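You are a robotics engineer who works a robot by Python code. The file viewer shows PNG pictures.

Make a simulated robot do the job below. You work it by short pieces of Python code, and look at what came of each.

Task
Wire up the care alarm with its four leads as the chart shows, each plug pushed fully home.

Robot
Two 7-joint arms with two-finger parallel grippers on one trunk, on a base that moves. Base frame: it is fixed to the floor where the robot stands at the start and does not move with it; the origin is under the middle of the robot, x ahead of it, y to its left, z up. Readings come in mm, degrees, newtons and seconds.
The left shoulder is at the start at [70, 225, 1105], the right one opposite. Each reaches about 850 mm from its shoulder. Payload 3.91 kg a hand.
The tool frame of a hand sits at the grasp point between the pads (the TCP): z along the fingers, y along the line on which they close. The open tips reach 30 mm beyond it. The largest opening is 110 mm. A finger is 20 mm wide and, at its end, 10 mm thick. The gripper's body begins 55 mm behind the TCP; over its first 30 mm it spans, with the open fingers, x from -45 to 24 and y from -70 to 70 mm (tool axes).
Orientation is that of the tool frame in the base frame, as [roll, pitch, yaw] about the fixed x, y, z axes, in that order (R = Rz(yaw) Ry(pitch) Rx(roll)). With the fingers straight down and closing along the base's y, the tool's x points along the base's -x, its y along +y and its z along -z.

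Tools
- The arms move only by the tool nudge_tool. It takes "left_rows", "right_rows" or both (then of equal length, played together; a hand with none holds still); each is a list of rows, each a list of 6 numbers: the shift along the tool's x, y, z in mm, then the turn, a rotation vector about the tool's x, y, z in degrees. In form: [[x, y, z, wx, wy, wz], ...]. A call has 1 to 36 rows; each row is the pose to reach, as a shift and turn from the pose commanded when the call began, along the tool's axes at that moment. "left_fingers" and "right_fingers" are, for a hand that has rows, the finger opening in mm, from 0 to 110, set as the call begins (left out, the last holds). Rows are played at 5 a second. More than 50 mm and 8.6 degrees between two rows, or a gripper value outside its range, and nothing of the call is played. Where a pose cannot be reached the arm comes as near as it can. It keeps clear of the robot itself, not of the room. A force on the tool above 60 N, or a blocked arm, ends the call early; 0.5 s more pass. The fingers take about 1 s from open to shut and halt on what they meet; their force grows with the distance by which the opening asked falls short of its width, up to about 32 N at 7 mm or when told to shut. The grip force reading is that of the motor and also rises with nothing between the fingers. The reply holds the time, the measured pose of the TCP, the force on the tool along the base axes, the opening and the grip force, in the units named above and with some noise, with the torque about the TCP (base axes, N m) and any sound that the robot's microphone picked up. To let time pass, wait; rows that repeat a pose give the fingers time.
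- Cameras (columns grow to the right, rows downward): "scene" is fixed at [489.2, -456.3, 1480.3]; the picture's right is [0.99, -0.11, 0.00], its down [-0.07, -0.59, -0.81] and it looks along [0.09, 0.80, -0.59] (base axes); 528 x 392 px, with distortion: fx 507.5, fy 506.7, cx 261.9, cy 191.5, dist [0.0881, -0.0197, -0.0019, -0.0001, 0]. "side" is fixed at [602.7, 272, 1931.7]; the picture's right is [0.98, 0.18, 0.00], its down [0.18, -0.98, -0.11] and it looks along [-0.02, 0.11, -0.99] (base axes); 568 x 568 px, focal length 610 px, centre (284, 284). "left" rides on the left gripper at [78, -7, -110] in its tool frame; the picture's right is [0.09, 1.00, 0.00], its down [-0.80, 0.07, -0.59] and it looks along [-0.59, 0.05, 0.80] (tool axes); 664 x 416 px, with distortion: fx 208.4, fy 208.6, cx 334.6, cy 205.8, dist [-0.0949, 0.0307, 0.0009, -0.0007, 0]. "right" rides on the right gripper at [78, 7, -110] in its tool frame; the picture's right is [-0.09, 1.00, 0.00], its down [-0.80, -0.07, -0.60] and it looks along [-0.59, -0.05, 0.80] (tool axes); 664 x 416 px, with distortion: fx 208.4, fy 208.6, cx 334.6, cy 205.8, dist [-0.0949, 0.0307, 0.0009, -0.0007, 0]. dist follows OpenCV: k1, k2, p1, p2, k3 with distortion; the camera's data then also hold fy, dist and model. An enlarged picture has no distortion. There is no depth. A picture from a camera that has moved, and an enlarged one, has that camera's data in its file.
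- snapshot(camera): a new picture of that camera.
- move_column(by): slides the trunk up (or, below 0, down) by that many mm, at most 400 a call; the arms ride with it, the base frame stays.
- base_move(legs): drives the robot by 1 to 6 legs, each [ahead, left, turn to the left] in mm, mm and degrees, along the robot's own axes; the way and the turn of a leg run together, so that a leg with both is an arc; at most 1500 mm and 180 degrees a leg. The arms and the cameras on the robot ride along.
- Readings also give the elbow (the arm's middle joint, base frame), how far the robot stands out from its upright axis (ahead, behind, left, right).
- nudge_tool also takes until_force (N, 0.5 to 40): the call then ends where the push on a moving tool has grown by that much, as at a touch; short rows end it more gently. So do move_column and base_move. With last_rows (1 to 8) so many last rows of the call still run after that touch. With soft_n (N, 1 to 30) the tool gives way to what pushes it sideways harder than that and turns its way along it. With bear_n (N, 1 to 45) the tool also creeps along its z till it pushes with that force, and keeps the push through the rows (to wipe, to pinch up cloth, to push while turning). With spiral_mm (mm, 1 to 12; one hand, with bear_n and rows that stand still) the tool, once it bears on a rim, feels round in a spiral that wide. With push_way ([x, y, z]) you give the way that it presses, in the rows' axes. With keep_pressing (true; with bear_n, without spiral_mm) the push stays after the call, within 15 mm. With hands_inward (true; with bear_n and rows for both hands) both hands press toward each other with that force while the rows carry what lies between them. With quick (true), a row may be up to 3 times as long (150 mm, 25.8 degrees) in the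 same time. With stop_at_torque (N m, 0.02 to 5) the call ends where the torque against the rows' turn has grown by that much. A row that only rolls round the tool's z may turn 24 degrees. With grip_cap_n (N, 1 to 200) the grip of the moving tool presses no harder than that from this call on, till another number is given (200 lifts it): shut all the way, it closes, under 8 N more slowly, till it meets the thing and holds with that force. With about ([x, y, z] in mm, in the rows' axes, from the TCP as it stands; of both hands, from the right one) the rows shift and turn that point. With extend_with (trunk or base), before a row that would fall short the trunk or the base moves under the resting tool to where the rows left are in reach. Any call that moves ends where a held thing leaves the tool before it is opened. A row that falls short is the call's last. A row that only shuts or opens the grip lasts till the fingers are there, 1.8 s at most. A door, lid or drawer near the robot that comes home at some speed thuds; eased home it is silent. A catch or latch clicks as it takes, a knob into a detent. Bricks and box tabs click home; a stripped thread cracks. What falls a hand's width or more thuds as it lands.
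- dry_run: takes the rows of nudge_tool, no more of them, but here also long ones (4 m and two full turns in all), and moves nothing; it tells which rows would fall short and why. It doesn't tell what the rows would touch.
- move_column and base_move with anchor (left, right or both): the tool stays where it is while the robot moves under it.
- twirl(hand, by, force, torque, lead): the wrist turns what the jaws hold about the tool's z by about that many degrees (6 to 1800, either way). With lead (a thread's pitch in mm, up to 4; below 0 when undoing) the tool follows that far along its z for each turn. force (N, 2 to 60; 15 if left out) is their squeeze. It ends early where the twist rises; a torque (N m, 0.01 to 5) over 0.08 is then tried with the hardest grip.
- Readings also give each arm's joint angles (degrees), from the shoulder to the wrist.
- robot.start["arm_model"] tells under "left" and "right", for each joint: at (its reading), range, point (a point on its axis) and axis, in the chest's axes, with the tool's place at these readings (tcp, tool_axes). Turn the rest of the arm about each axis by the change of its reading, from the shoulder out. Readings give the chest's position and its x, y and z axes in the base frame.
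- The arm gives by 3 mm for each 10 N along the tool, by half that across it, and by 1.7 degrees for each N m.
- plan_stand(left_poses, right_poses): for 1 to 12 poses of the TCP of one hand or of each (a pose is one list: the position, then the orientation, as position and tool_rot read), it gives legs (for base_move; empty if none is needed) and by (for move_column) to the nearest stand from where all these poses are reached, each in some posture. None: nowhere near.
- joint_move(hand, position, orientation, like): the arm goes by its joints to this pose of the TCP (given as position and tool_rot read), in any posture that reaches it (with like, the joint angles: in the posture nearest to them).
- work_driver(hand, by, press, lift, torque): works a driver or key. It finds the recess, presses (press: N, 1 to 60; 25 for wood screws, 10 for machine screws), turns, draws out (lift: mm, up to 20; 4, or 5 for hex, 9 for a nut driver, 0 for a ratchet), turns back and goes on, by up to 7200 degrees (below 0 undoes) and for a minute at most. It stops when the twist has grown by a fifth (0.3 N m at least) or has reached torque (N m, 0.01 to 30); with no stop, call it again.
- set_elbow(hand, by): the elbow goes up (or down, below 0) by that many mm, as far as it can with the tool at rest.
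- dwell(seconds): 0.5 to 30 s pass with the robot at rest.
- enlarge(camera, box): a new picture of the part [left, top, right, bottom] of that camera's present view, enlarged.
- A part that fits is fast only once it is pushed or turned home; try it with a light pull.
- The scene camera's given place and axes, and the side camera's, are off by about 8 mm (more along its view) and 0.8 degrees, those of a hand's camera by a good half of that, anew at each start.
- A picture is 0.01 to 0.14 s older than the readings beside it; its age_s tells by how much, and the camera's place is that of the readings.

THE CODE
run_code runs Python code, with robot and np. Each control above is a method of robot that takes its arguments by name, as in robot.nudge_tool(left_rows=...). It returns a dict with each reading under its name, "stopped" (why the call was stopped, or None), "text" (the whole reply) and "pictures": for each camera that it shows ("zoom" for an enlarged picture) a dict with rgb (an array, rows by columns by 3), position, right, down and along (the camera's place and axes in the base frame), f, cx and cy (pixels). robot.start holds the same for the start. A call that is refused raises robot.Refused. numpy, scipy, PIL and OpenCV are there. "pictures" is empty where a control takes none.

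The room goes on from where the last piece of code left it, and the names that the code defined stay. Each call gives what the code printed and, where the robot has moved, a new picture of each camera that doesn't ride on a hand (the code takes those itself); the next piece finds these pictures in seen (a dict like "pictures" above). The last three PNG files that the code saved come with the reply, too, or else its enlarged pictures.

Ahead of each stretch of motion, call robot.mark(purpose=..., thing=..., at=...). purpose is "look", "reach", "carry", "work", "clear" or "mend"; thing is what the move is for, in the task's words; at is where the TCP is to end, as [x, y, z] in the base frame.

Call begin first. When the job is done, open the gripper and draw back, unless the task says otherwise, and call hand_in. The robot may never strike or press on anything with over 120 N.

Request:
begin()

```text
The code runs in /workdir/runs/start0.
clock: 0.0
left_position: [359.0, 502.7, 1093.0]
left_tool_rot: [-179.9, -0.1, -180.0]
left_contact_force: [0.5, 0.0, -0.2]
left_moment: [0.02, -0.02, 0.04]
left_width: 110.1
left_grasp_force: 0.1
left_joint angles: [5.1, 141.1, -7.7, 95.2, -83.9, 50.5, 92.0]
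left_elbow: [70.5, 412.6, 1340.7]
right_position: [439.0, 63.8, 1073.1]
right_tool_rot: [-179.9, 0.0, 180.0]
right_contact_force: [-0.1, -0.3, 0.0]
right_moment: [0.05, -0.01, -0.01]
right_width: 110.2
right_grasp_force: 0.0
right_joint angles: [152.9, -5.5, -125.9, 87.5, -46.9, 64.0, -171.9]
right_elbow: [217.2, -178.4, 1362.5]
trunk travel left (down, up): [-600.0, 340.0]
robot x, y, heading: [2.3, -2.5, 0.2]
stands out: [484.0, 265.0, 572.0, 283.0]
chest position: [3.0, 2.5, 1104.7]
chest axes: [[1.0, 0.0, -0.003], [0.0, 1.0, -0.0022], [0.003, 0.0022, 1.0]]
at 0 s; pictures: scene, side
```

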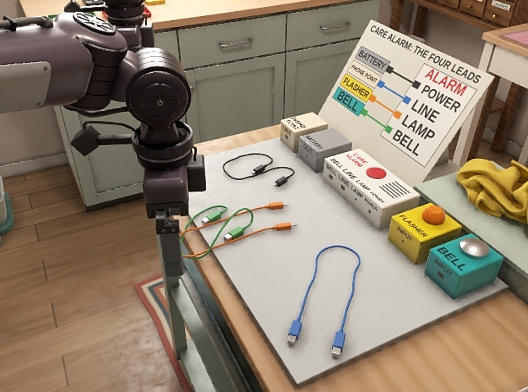

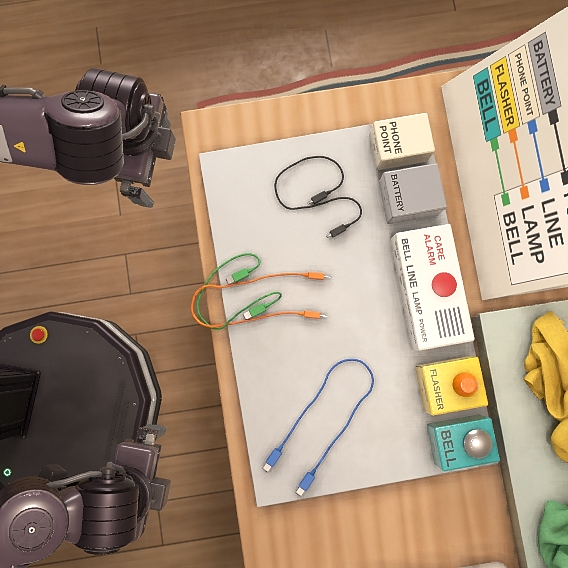

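```python
import numpy as np, cv2
from PIL import Image
print(robot.start.keys())
for k,v in robot.start['pictures'].items():
    print(k,{a:b for a,b in v.items() if a!='rgb'})
def save(p,name):
    Image.fromarray(np.asarray(p['rgb']).astype(np.uint8)).save(name)
z=robot.enlarge(camera='scene',box=[310,10,500,190]); save(z['pictures']['zoom'],'a.png')
print({a:b for a,b in z['pictures']['zoom'].items() if a!='rgb'}, z['pictures']['zoom']['rgb'].shape)
z=robot.enlarge(camera='scene',box=[270,100,400,240]); save(z['pictures']['zoom'],'b.png')
z=robot.enlarge(camera='scene',box=[370,180,510,310]); save(z['pictures']['zoom'],'c.png')
```

```text
dict_keys(['stopped', 'text', 'clock', 'left_position', 'left_tool_rot', 'left_contact_force', 'left_moment', 'left_width', 'left_grasp_force', 'left_joint angles', 'left_elbow', 'right_position', 'right_tool_rot', 'right_contact_force', 'right_moment', 'right_width', 'right_grasp_force', 'right_joint angles', 'right_elbow', 'trunk travel left (down, up)', 'robot x, y, heading', 'stands out', 'chest position', 'chest axes', 'pictures', 'arm_model'])
scene {'position': array([ 489.2, -456.3, 1480.3]), 'right': array([ 0.9939, -0.1101,  0.    ]), 'down': array([-0.065 , -0.5864, -0.8074]), 'along': array([ 0.0889,  0.8025, -0.59  ]), 'f': 507.5, 'cx': 261.9, 'cy': 191.5, 'fy': 506.7, 'dist': array([ 0.0881, -0.0197, -0.0019, -0.0001,  0.    ]), 'model': 'radial', 'age_s': 0.026}
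right {'position': array([ 358.9,   72.3, 1182.5]), 'right': array([ 0.0882,  0.9961, -0.0015]), 'down': array([ 0.8019, -0.0702,  0.5933]), 'along': array([ 0.5909, -0.0535, -0.805 ]), 'f': 208.4, 'cx': 334.6, 'cy': 205.8, 'fy': 208.6, 'dist': array([-0.0949,  0.0307,  0.0009, -0.0007,  0.    ]), 'model': 'radial', 'age_s': 0.023}
left {'position': array([ 280.8,  494.8, 1203.4]), 'right': array([-0.0881,  0.9962, -0.0031]), 'down': array([0.8023, 0.0727, 0.5924]), 'along': array([ 0.5904,  0.0497, -0.8056]), 'f': 208.4, 'cx': 334.6, 'cy': 205.8, 'fy': 208.6, 'dist': array([-0.0949,  0.0307,  0.0009, -0.0007,  0.    ]), 'model': 'radial', 'age_s': 0.03}
side {'position': array([ 602.7,  272. , 1931.7]), 'right': array([0.983 , 0.1834, 0.    ]), 'down': array([ 0.1823, -0.9773, -0.1075]), 'along': array([-0.0197,  0.1056, -0.9942]), 'f': 609.6, 'cx': 284.0, 'cy': 284.0, 'age_s': 0.025}
{'position': array([ 489.2, -456.3, 1480.3]), 'right': array([ 0.9939, -0.1101,  0.    ]), 'down': array([-0.065 , -0.5864, -0.8074]), 'along': array([ 0.0889,  0.8025, -0.59  ]), 'f': 1119.8, 'cx': -46.6, 'cy': 395.6, 'age_s': 0.026} (393, 528, 3)
at 0 s; pictures: a.png, b.png, c.png
```

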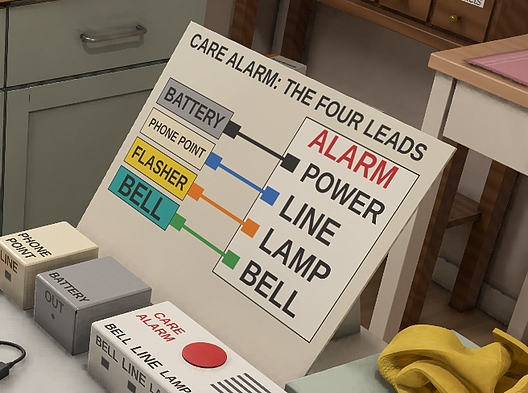

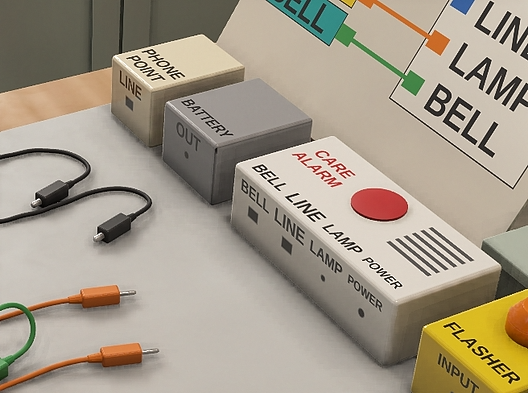

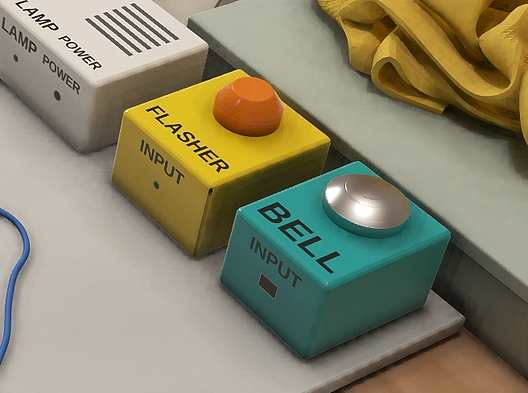

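```python
z=robot.enlarge(camera='side',box=[180,230,350,350]); save(z['pictures']['zoom'],'a.png')
z=robot.enlarge(camera='scene',box=[170,185,305,275]); save(z['pictures']['zoom'],'b.png')
z=robot.enlarge(camera='side',box=[260,140,380,260]); save(z['pictures']['zoom'],'c.png')
```

```text
at 0 s; pictures: a.png, b.png, c.png
```

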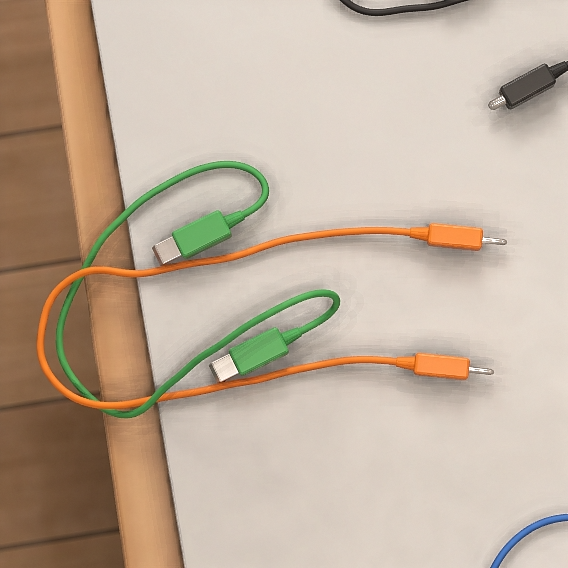

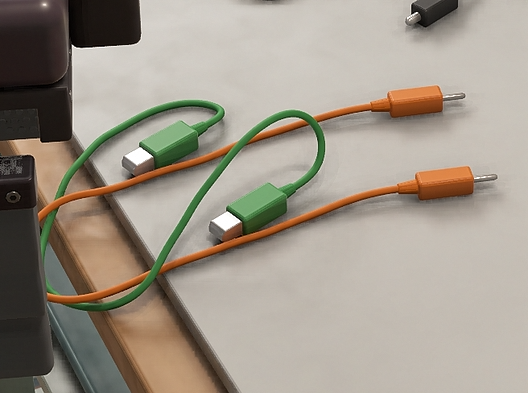

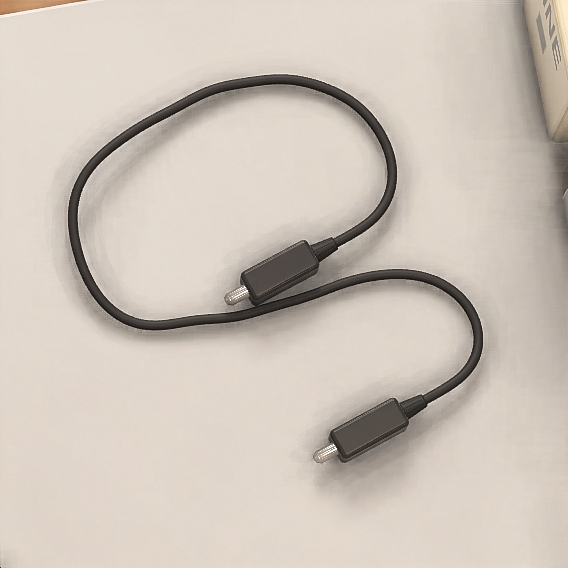

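```python
save(robot.snapshot(camera='left')['pictures']['left'],'a.png')
save(robot.snapshot(camera='right')['pictures']['right'],'b.png')
z=robot.enlarge(camera='scene',box=[270,295,365,365]); save(z['pictures']['zoom'],'c.png')
print(robot.start['arm_model'])
```

```text
{'left': {'at': [5.06, 141.12, -7.72, 95.22, -83.85, 50.52, 92.04], 'range': [[-66.0, 170.0], [-23.0, 147.0], [-147.0, 147.0], [2.0, 144.0], [-84.0, 84.0], [-115.0, 115.0], [-172.0, 172.0]], 'point': [[66.6, 152.5, 0.7], [66.6, 222.5, 0.9], [60.3, 278.9, 70.8], [65.2, 412.4, 234.0], [349.7, 438.5, 231.2], [352.0, 496.5, 183.7], [352.2, 496.7, 128.7]], 'axis': [[0.0, -1.0, -0.0022], [0.9958, -0.0002, 0.0912], [0.071, -0.626, -0.7766], [-0.0771, 0.7728, -0.6299], [-0.0199, -0.6329, -0.774], [-0.9993, 0.0359, -0.0037], [-0.0038, -0.0032, 1.0]], 'slides': [False, False, False, False, False, False, False], 'tcp': [352.7, 497.1, -6.3], 'tool_axes': [[-1.0, 0.0003, -0.0038], [0.0003, 1.0, 0.0032], [0.0038, 0.0032, -1.0]]}, 'right': {'at': [152.92, -5.51, -125.86, 87.5, -46.93, 64.03, -171.9], 'range': [[-66.0, 170.0], [-23.0, 147.0], [-147.0, 147.0], [2.0, 144.0], [-84.0, 84.0], [-115.0, 115.0], [-172.0, 172.0]], 'point': [[66.6, -157.5, 0.0], [66.6, -227.5, -0.1], [107.2, -219.0, 79.8], [211.5, -183.1, 259.6], [364.4, 49.1, 193.9], [431.4, 58.7, 161.5], [431.6, 58.9, 106.5]], 'axis': [[0.0, -1.0, -0.0022], [0.8917, 0.001, -0.4526], [0.4505, 0.094, 0.8878], [-0.7481, 0.5824, 0.3179], [0.4288, 0.0587, 0.9015], [-0.141, 0.99, 0.0026], [0.0052, 0.0034, -1.0]], 'slides': [False, False, False, False, False, False, False], 'tcp': [432.3, 59.4, -28.5], 'tool_axes': [[-1.0, -0.0002, -0.0052], [-0.0002, 1.0, 0.0034], [0.0052, 0.0034, -1.0]]}}
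at 0 s; pictures: a.png, b.png, c.png
```

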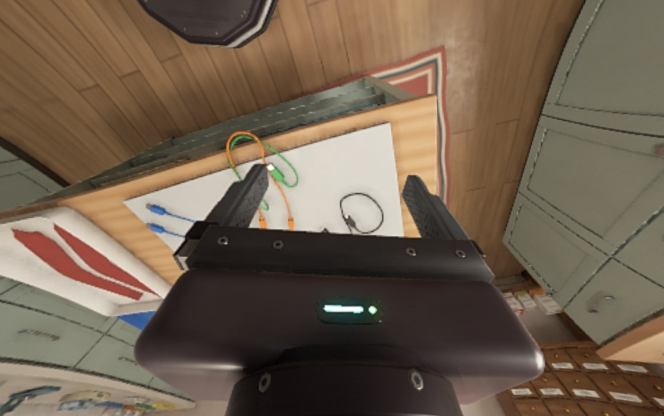

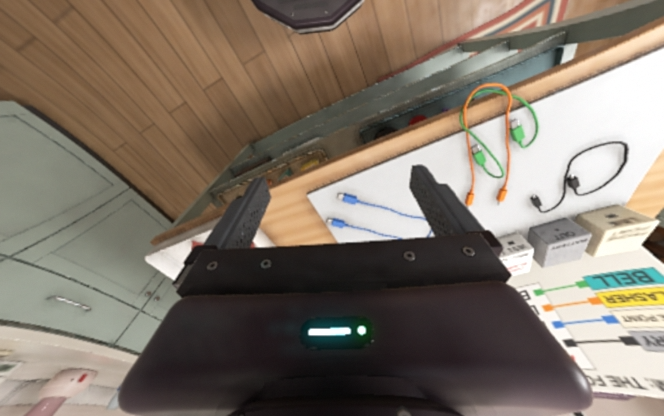

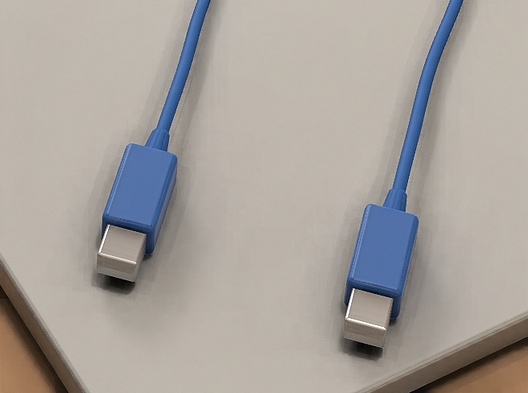

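```python
Z={}
def zoom(cam,box,name,up=2):
    p=robot.enlarge(camera=cam,box=box)['pictures']['zoom']
    Z[name]=p
    im=np.asarray(p['rgb']).astype(np.uint8)
    if up!=1: im=cv2.resize(im,None,fx=up,fy=up,interpolation=cv2.INTER_CUBIC)
    Image.fromarray(im).save(name+'.png')
    p['up']=up
    print(name,im.shape,p['f'],p['cx'],p['cy'])
    return p
zoom('scene',[272,108,360,174],'s_ph')
zoom('scene',[315,160,403,226],'s_al')
zoom('scene',[380,215,485,300],'s_fb')
```

```text
s_ph (786, 1056, 3) 3023.0 -57.2 496.5
s_al (786, 1056, 3) 3019.2 -310.9 187.3
s_fb (786, 1056, 3) 2356.0 -517.9 -108.5
at 0 s; pictures: s_ph.png, s_al.png, s_fb.png
```

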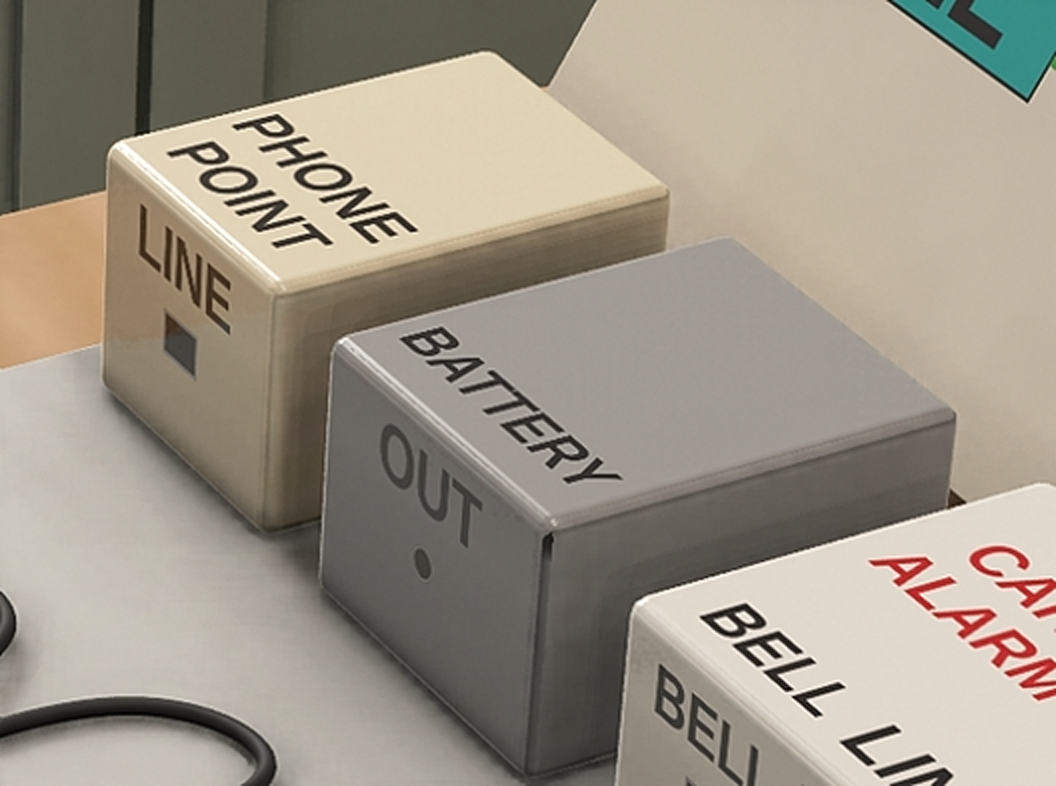

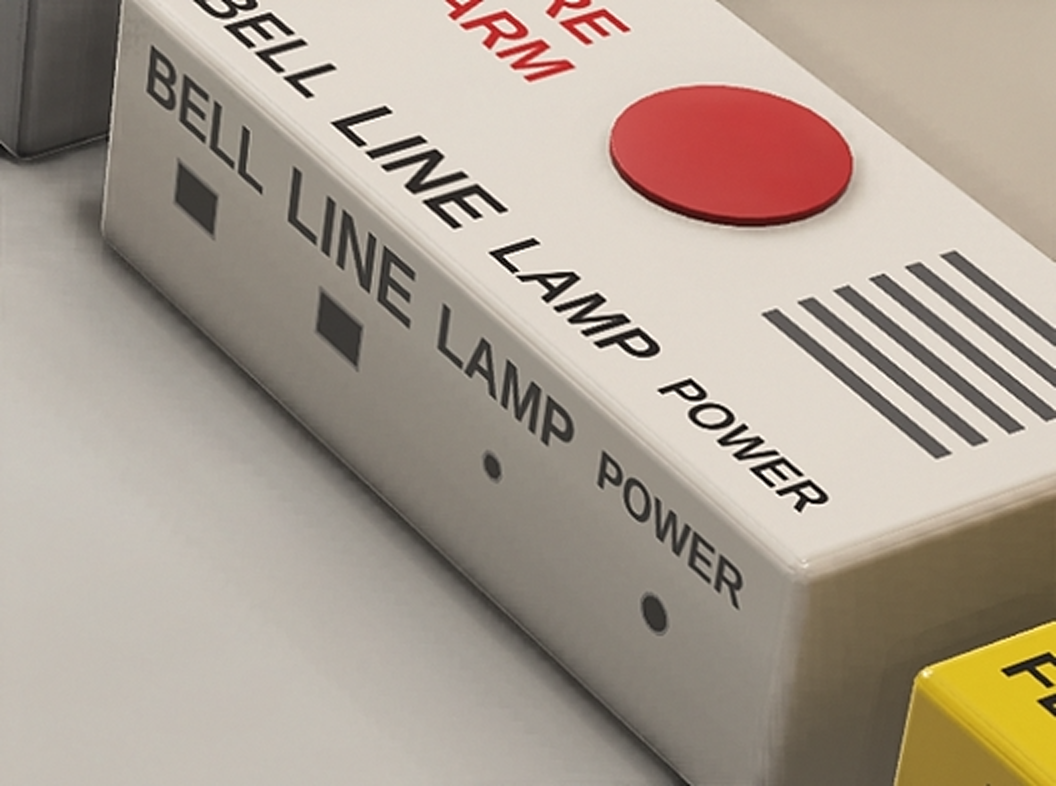

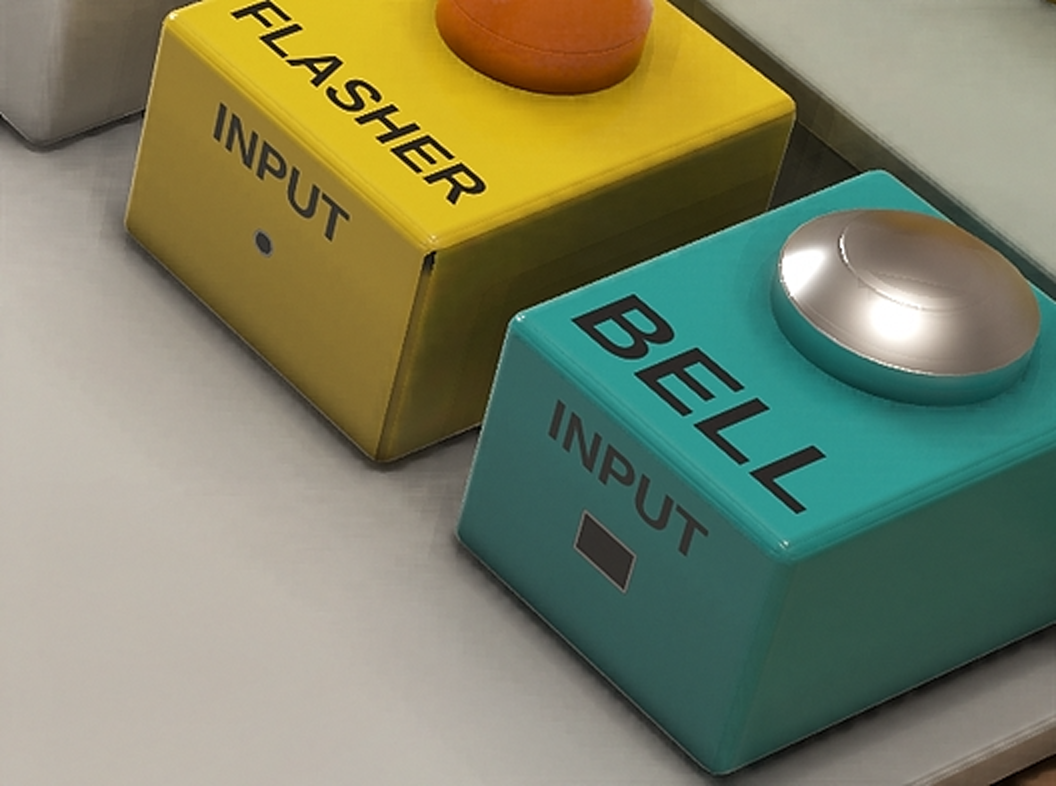

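```python
zoom('side',[345,105,470,230],'t_ph')
zoom('side',[365,218,500,353],'t_al')
zoom('side',[395,350,520,475],'t_fb')
```

```text
t_ph (1136, 1136, 3) 2770.2 -277.2 813.4
t_al (1136, 1136, 3) 2565.0 -340.8 277.7
t_fb (1136, 1136, 3) 2770.2 -504.4 -299.9
at 0 s; pictures: t_ph.png, t_al.png, t_fb.png
```

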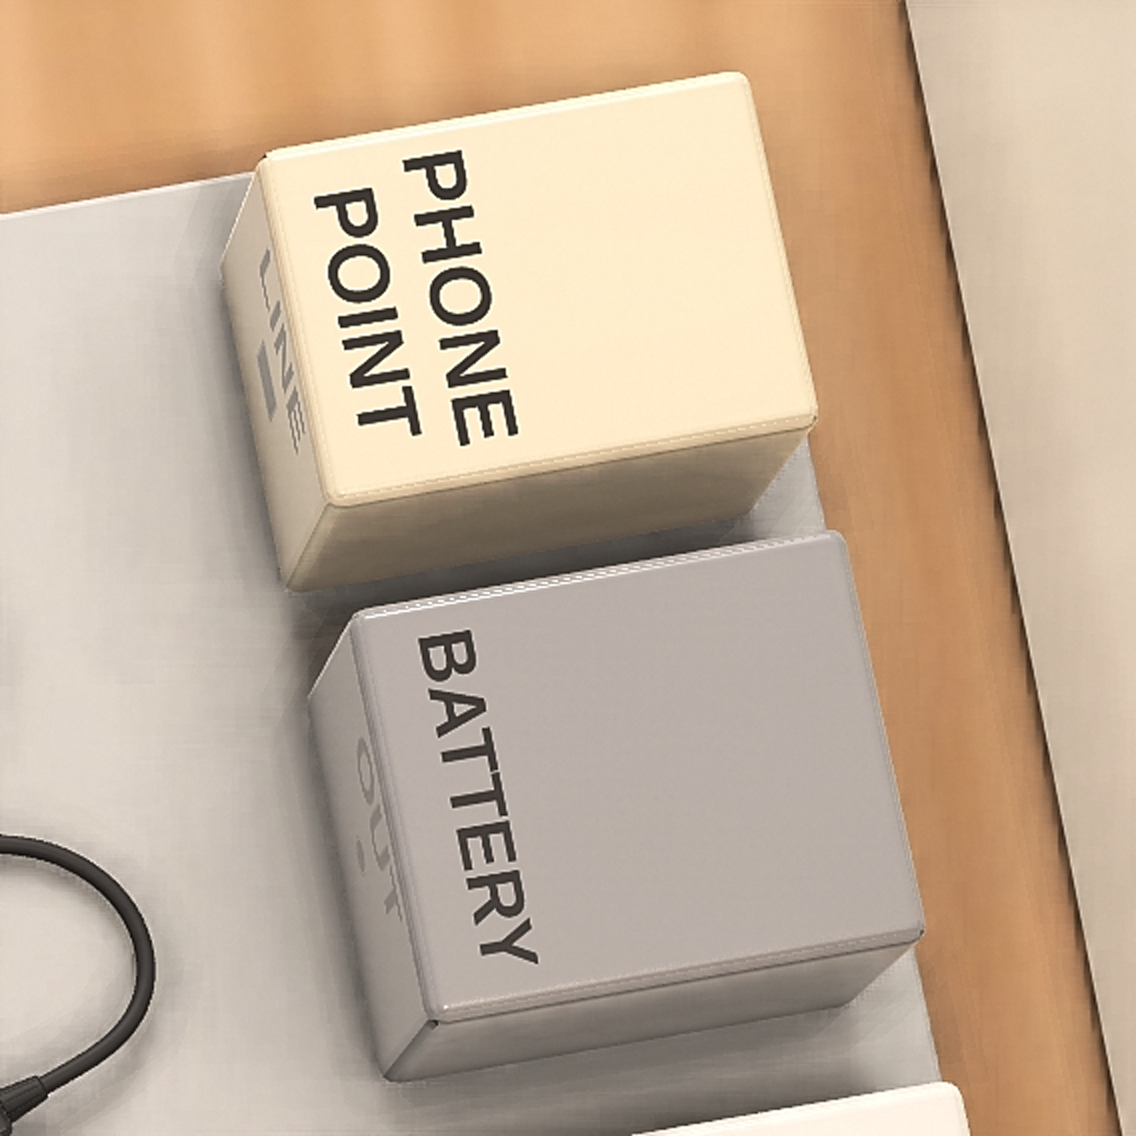

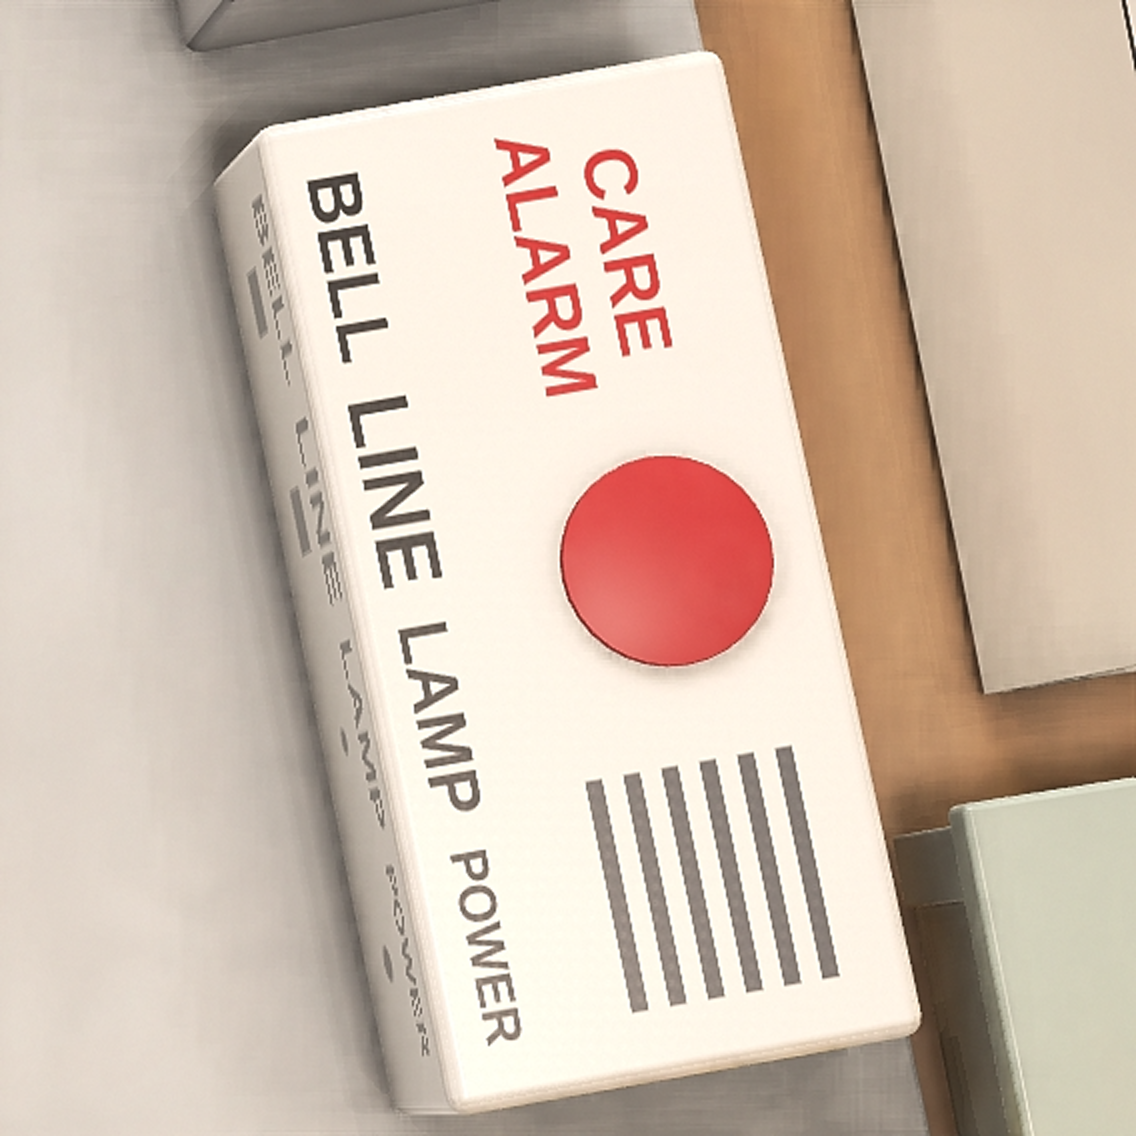

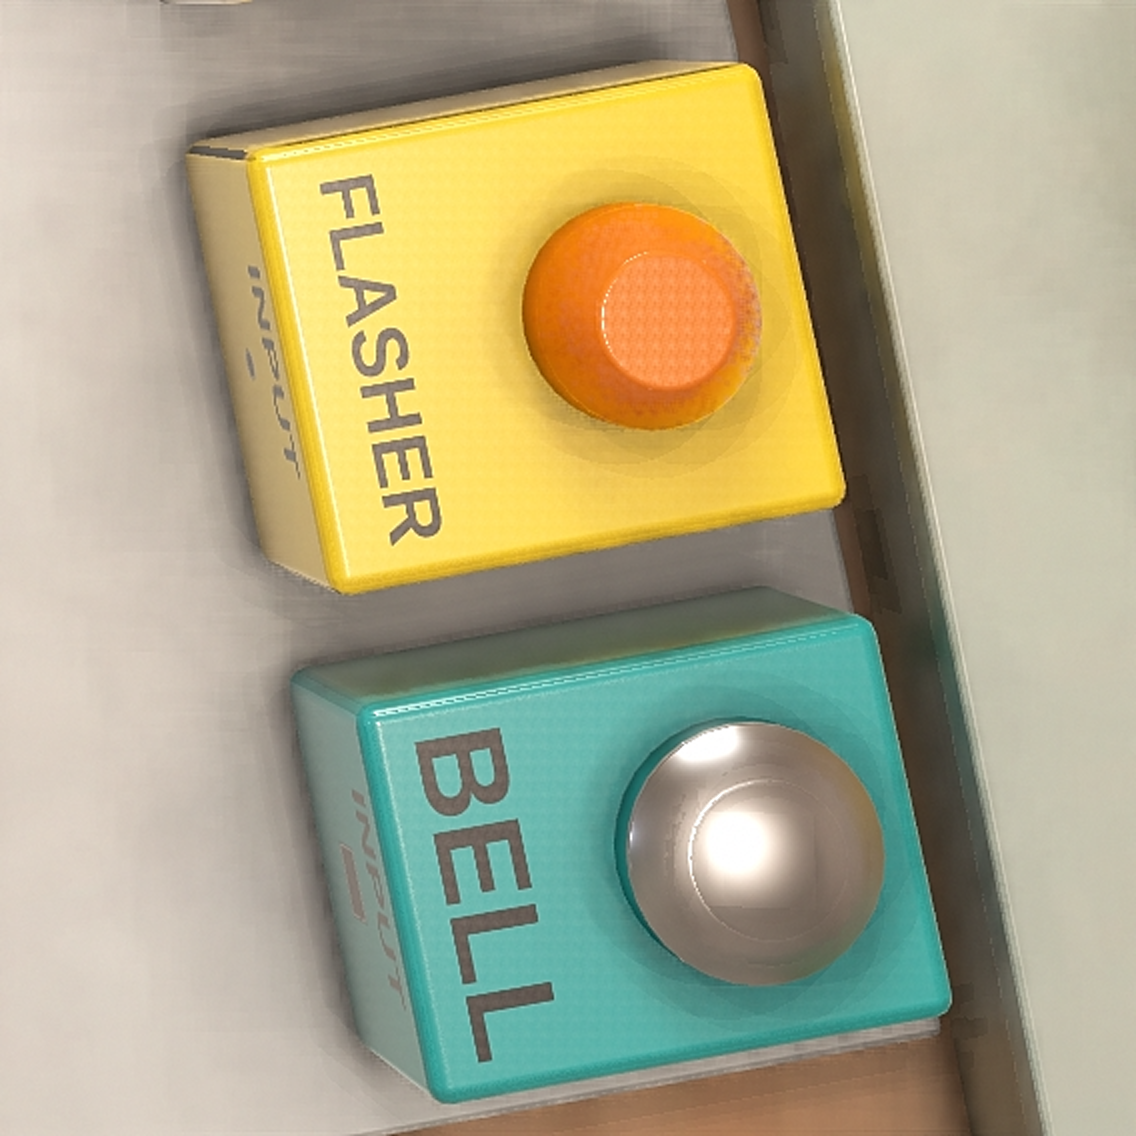

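```python
from scipy.spatial.transform import Rotation as Rot
np.set_printoptions(precision=2,suppress=True,linewidth=150)
def ray(p,u,v):
    up=p.get('up',1)
    d=np.array(p['right'])*((u/up-p['cx'])/p['f'])+np.array(p['down'])*((v/up-p['cy'])/p.get('fy',p['f']))+np.array(p['along'])
    return np.array(p['position'],float),d/np.linalg.norm(d)
def tri(rs):
    A=np.zeros((3,3));b=np.zeros(3)
    for o,d in rs:
        M=np.eye(3)-np.outer(d,d);A+=M;b+=M@o
    x=np.linalg.solve(A,b)
    return x,[float(np.linalg.norm(np.cross(x-o,d))) for o,d in rs]
def onz(p,u,v,z):
    o,d=ray(p,u,v);return o+d*(z-o[2])/d[2]
OBS=[]  # (point name, picture name, u, v)
def add(pic,**k):
    for n,(u,v) in k.items(): OBS.append((n,pic,u,v))
add('s_ph',PH=(180,346),BAT=(423.5,564))
add('s_al',aBELL=(196,198.5),aLINE=(339.5,328.5),aLAMP=(492,466),aPOW=(654,613))
add('s_fb',FL=(263.5,243),BELL=(604.5,551))
add('t_ph',PH=(266.5,380),BAT=(362,855))
add('t_al',aBELL=(258,303.5),aLINE=(300.5,522),aLAMP=(344.5,743),aPOW=(388,964))
add('t_fb',FL=(250.5,363),BELL=(352.5,882.5))
for n in ['PH','BAT','aBELL','aLINE','aLAMP','aPOW','FL','BELL']:
    print(n,*tri([ray(Z[p],u,v) for m,p,u,v in OBS if m==n]))
zoom('right',[450,75,560,215],'r0_og')
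zoom('right',[520,130,664,275],'r0_bk')
zoom('left',[215,120,400,245],'l0')
```

```text
PH [690.24 679.61 814.51] [10.351414091053567, 10.35141409105353]
BAT [726.41 583.53 815.99] [10.25070603800158, 10.250706038001322]
aBELL [763.18 484.6  817.72] [10.136002525815503, 10.136002525815337]
aLINE [780.28 438.7  818.21] [10.00812195227054, 10.008121952270622]
aLAMP [797.44 392.8  818.9 ] [10.013585076275415, 10.013585076275534]
aPOW [814.54 347.39 819.13] [9.88855225054389, 9.88855225054414]
FL [851.67 249.78 819.56] [9.592856500094898, 9.592856500094861]
BELL [887.27 154.63 820.6 ] [9.431610205458972, 9.431610205459073]
r0_og (830, 1328, 3) 572.7 -166.5 388.6
r0_bk (830, 1328, 3) 554.6 -386.0 218.1
l0 (830, 1328, 3) 665.9 423.9 286.2
at 0 s; pictures: r0_og.png, r0_bk.png, l0.png
```

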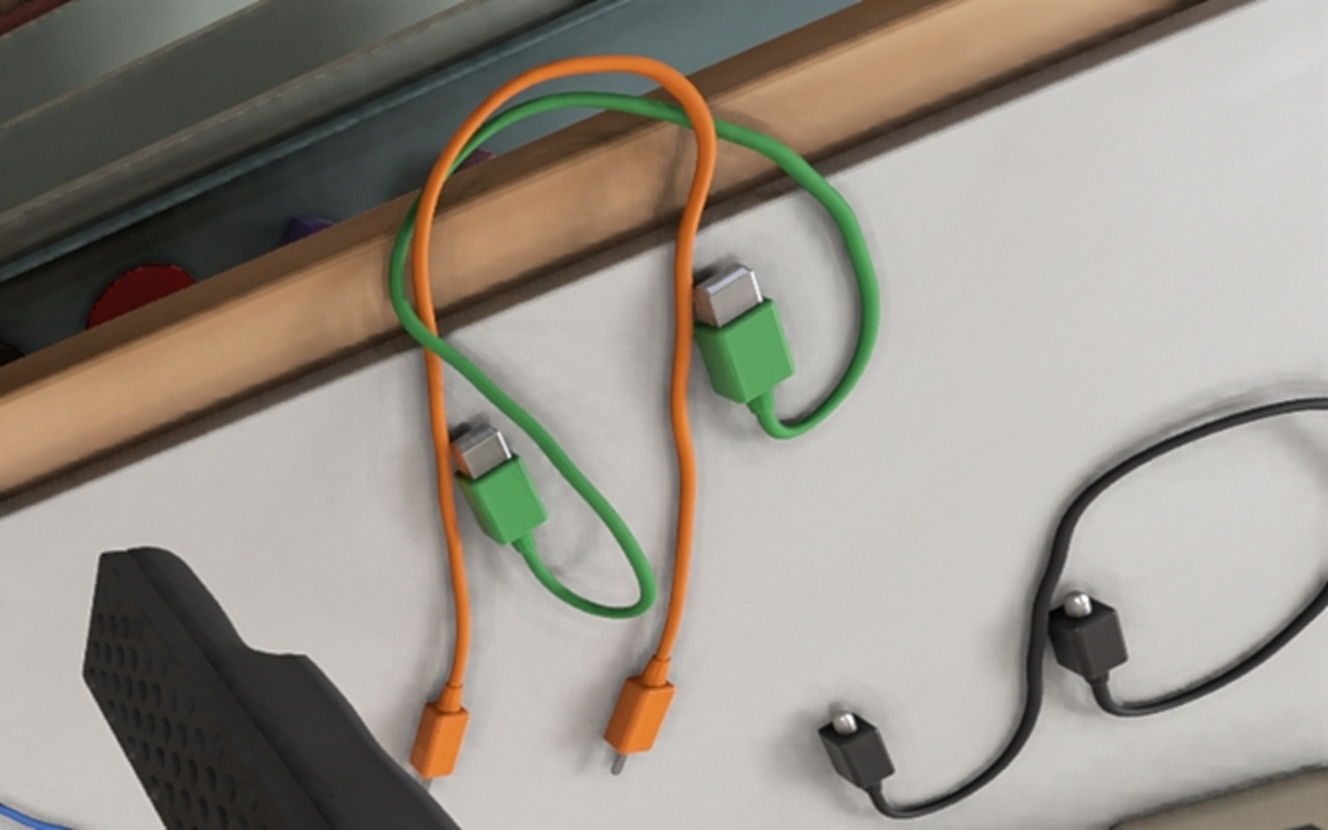

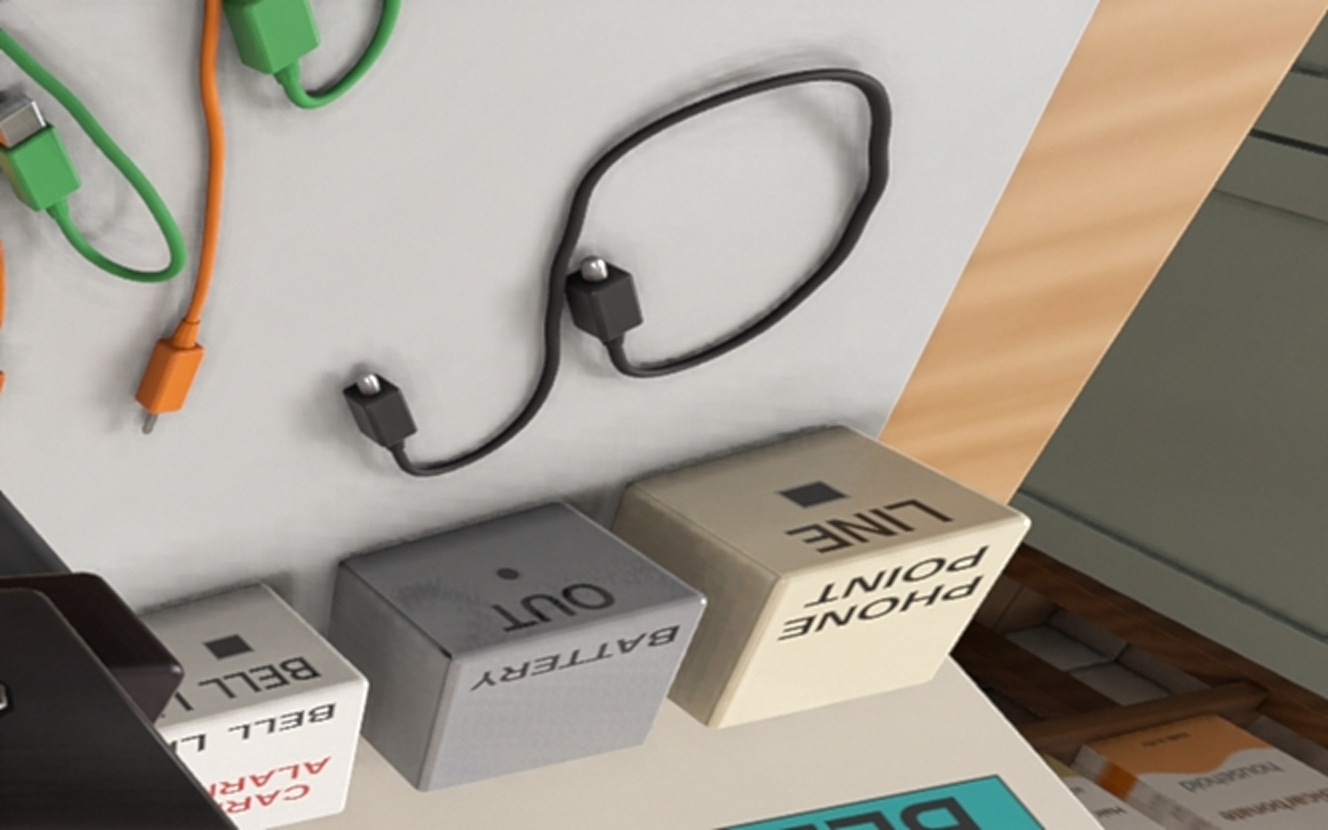

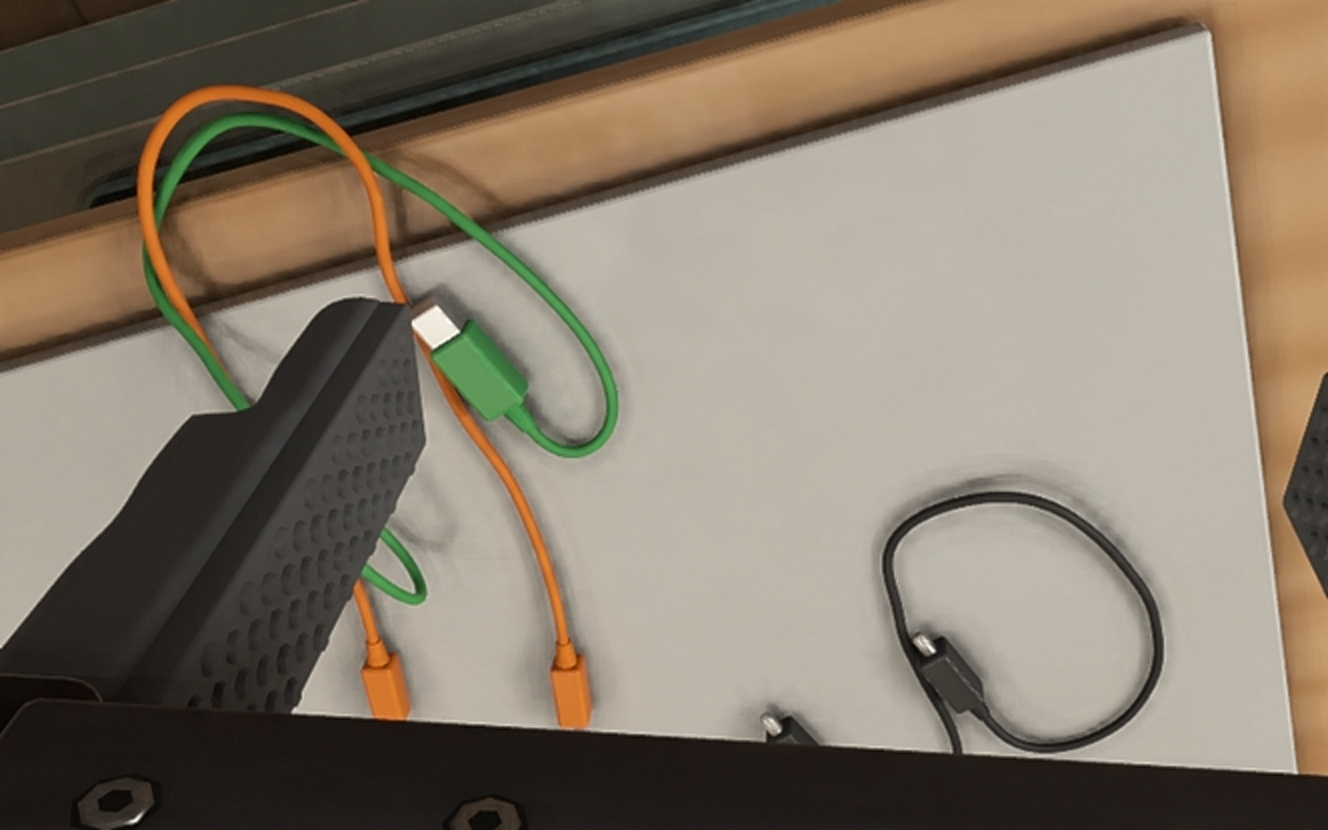

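```python
for i in range(3):
    s=robot.snapshot(camera='right')
    p=s['pictures']['right']
    print({k:v for k,v in s.items() if k!='pictures'})
    print(p['position'],p['right'],p['down'],p['along'])
zoom('scene',[110,150,260,300],'s_fing')
zoom('right',[200,150,480,300],'r0_f')
zoom('side',[90,120,200,230],'t_lf')
```

```text
{'stopped': None, 'text': 'taken', 'taken': ''}
[ 358.9   72.3 1182.5] [ 0.09  1.   -0.  ] [ 0.8  -0.07  0.59] [ 0.59 -0.05 -0.81]
{'stopped': None, 'text': 'taken', 'taken': ''}
[ 358.9   72.3 1182.5] [ 0.09  1.   -0.  ] [ 0.8  -0.07  0.59] [ 0.59 -0.05 -0.81]
{'stopped': None, 'text': 'taken', 'taken': ''}
[ 358.9   72.3 1182.5] [ 0.09  1.   -0.  ] [ 0.8  -0.07  0.59] [ 0.59 -0.05 -0.81]
s_fing (786, 1056, 3) 1329.9 463.8 108.7
r0_f (830, 1328, 3) 468.5 317.8 161.7
t_lf (1136, 1136, 3) 3148.0 1001.7 846.8
at 0 s; pictures: s_fing.png, r0_f.png, t_lf.png
```

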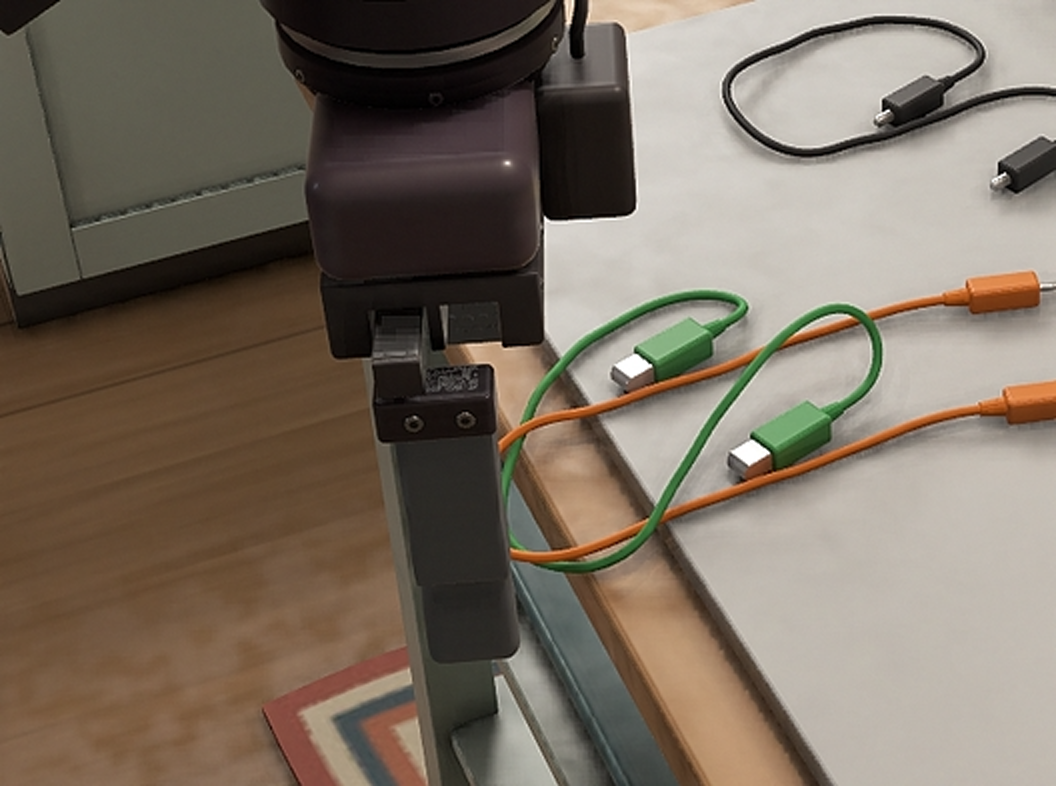

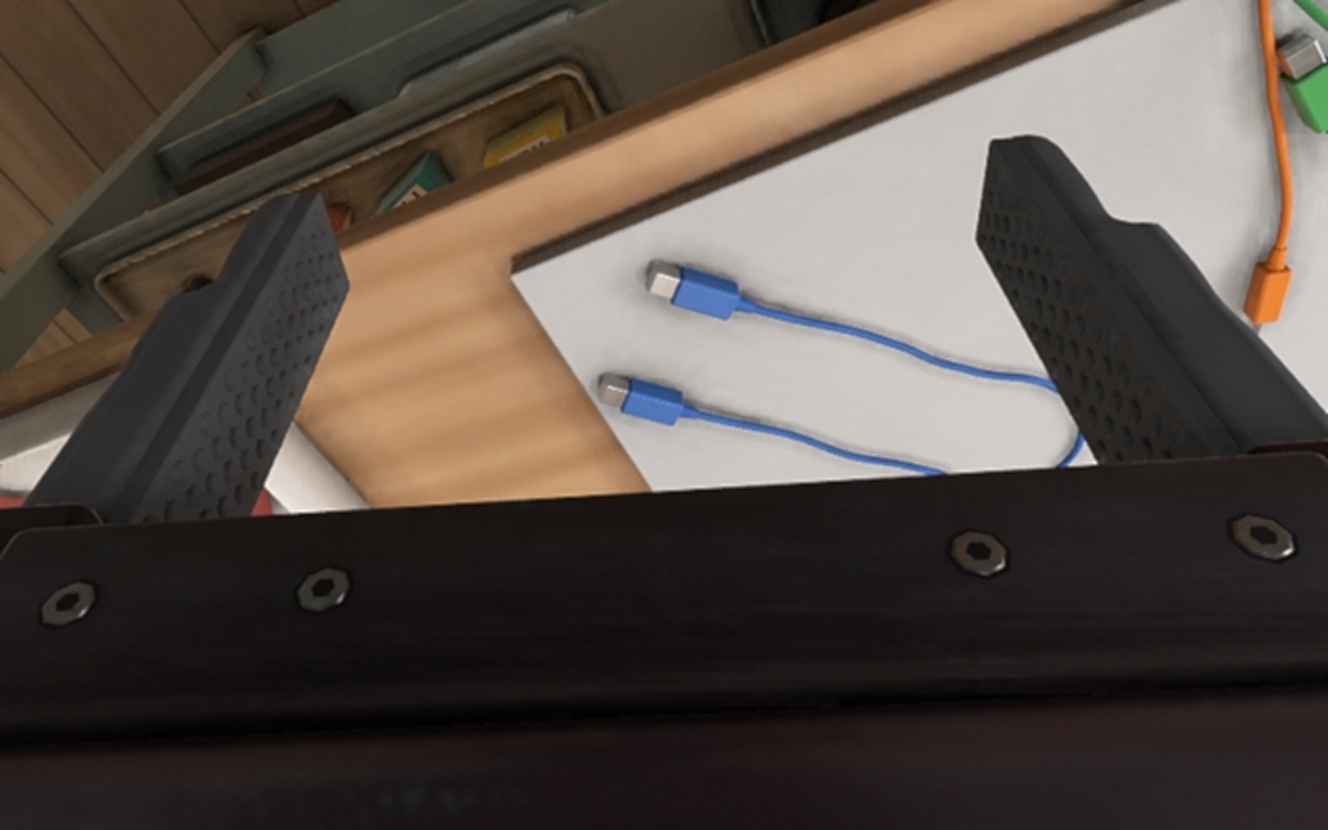

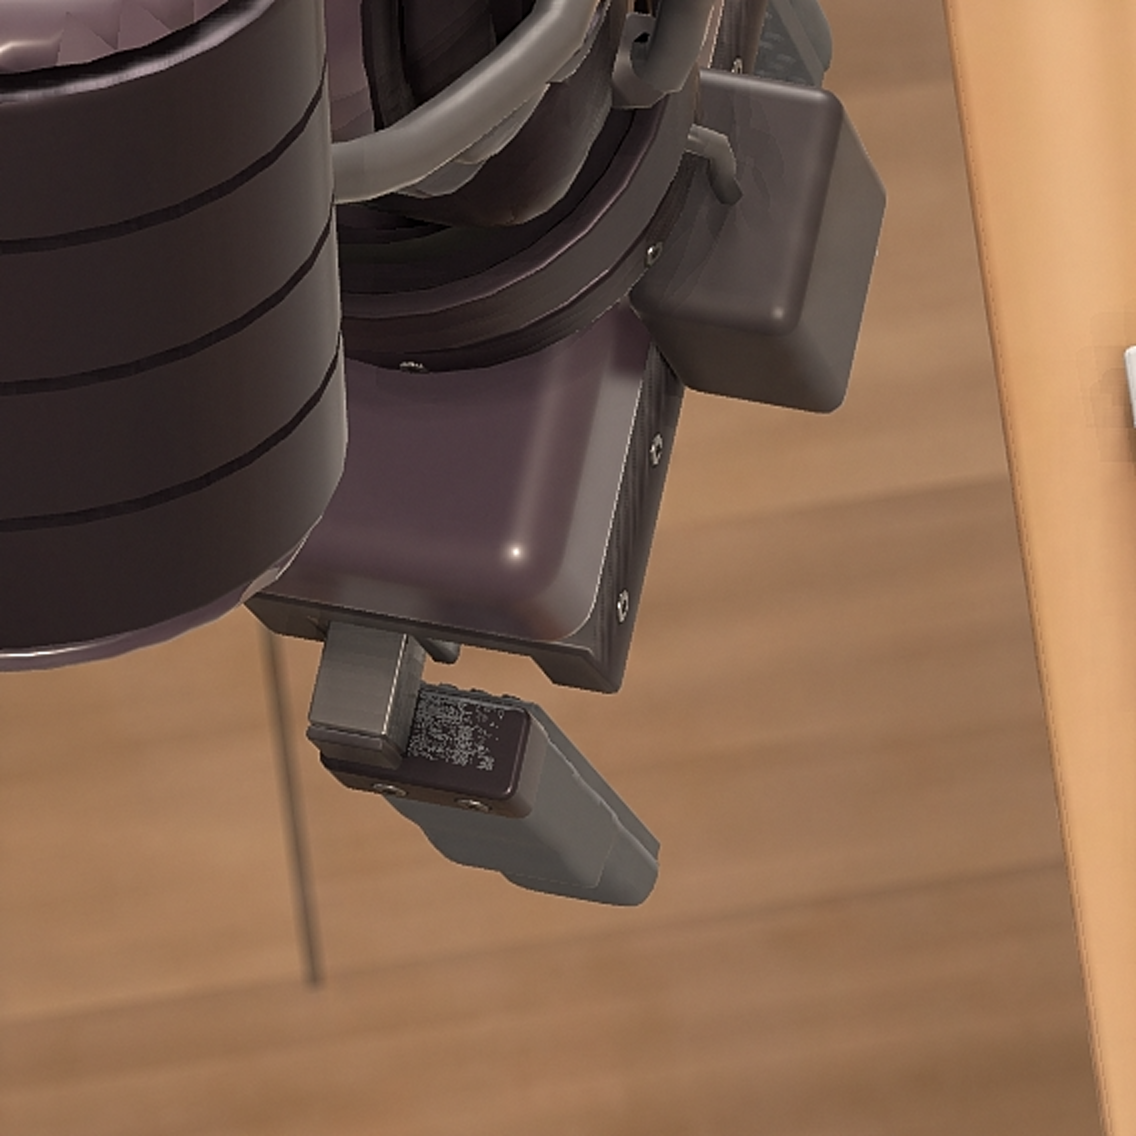

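```python
zoom('side',[205,240,300,335],'t_g')
zoom('scene',[180,195,268,261],'s_g')
zoom('side',[270,245,365,340],'t_o')
```

```text
t_g (1136, 1136, 3) 3645.0 472.3 263.1
s_g (786, 1056, 3) 3019.2 488.9 -21.1
t_o (1136, 1136, 3) 3645.0 83.7 233.2
at 0 s; pictures: t_g.png, s_g.png, t_o.png
```

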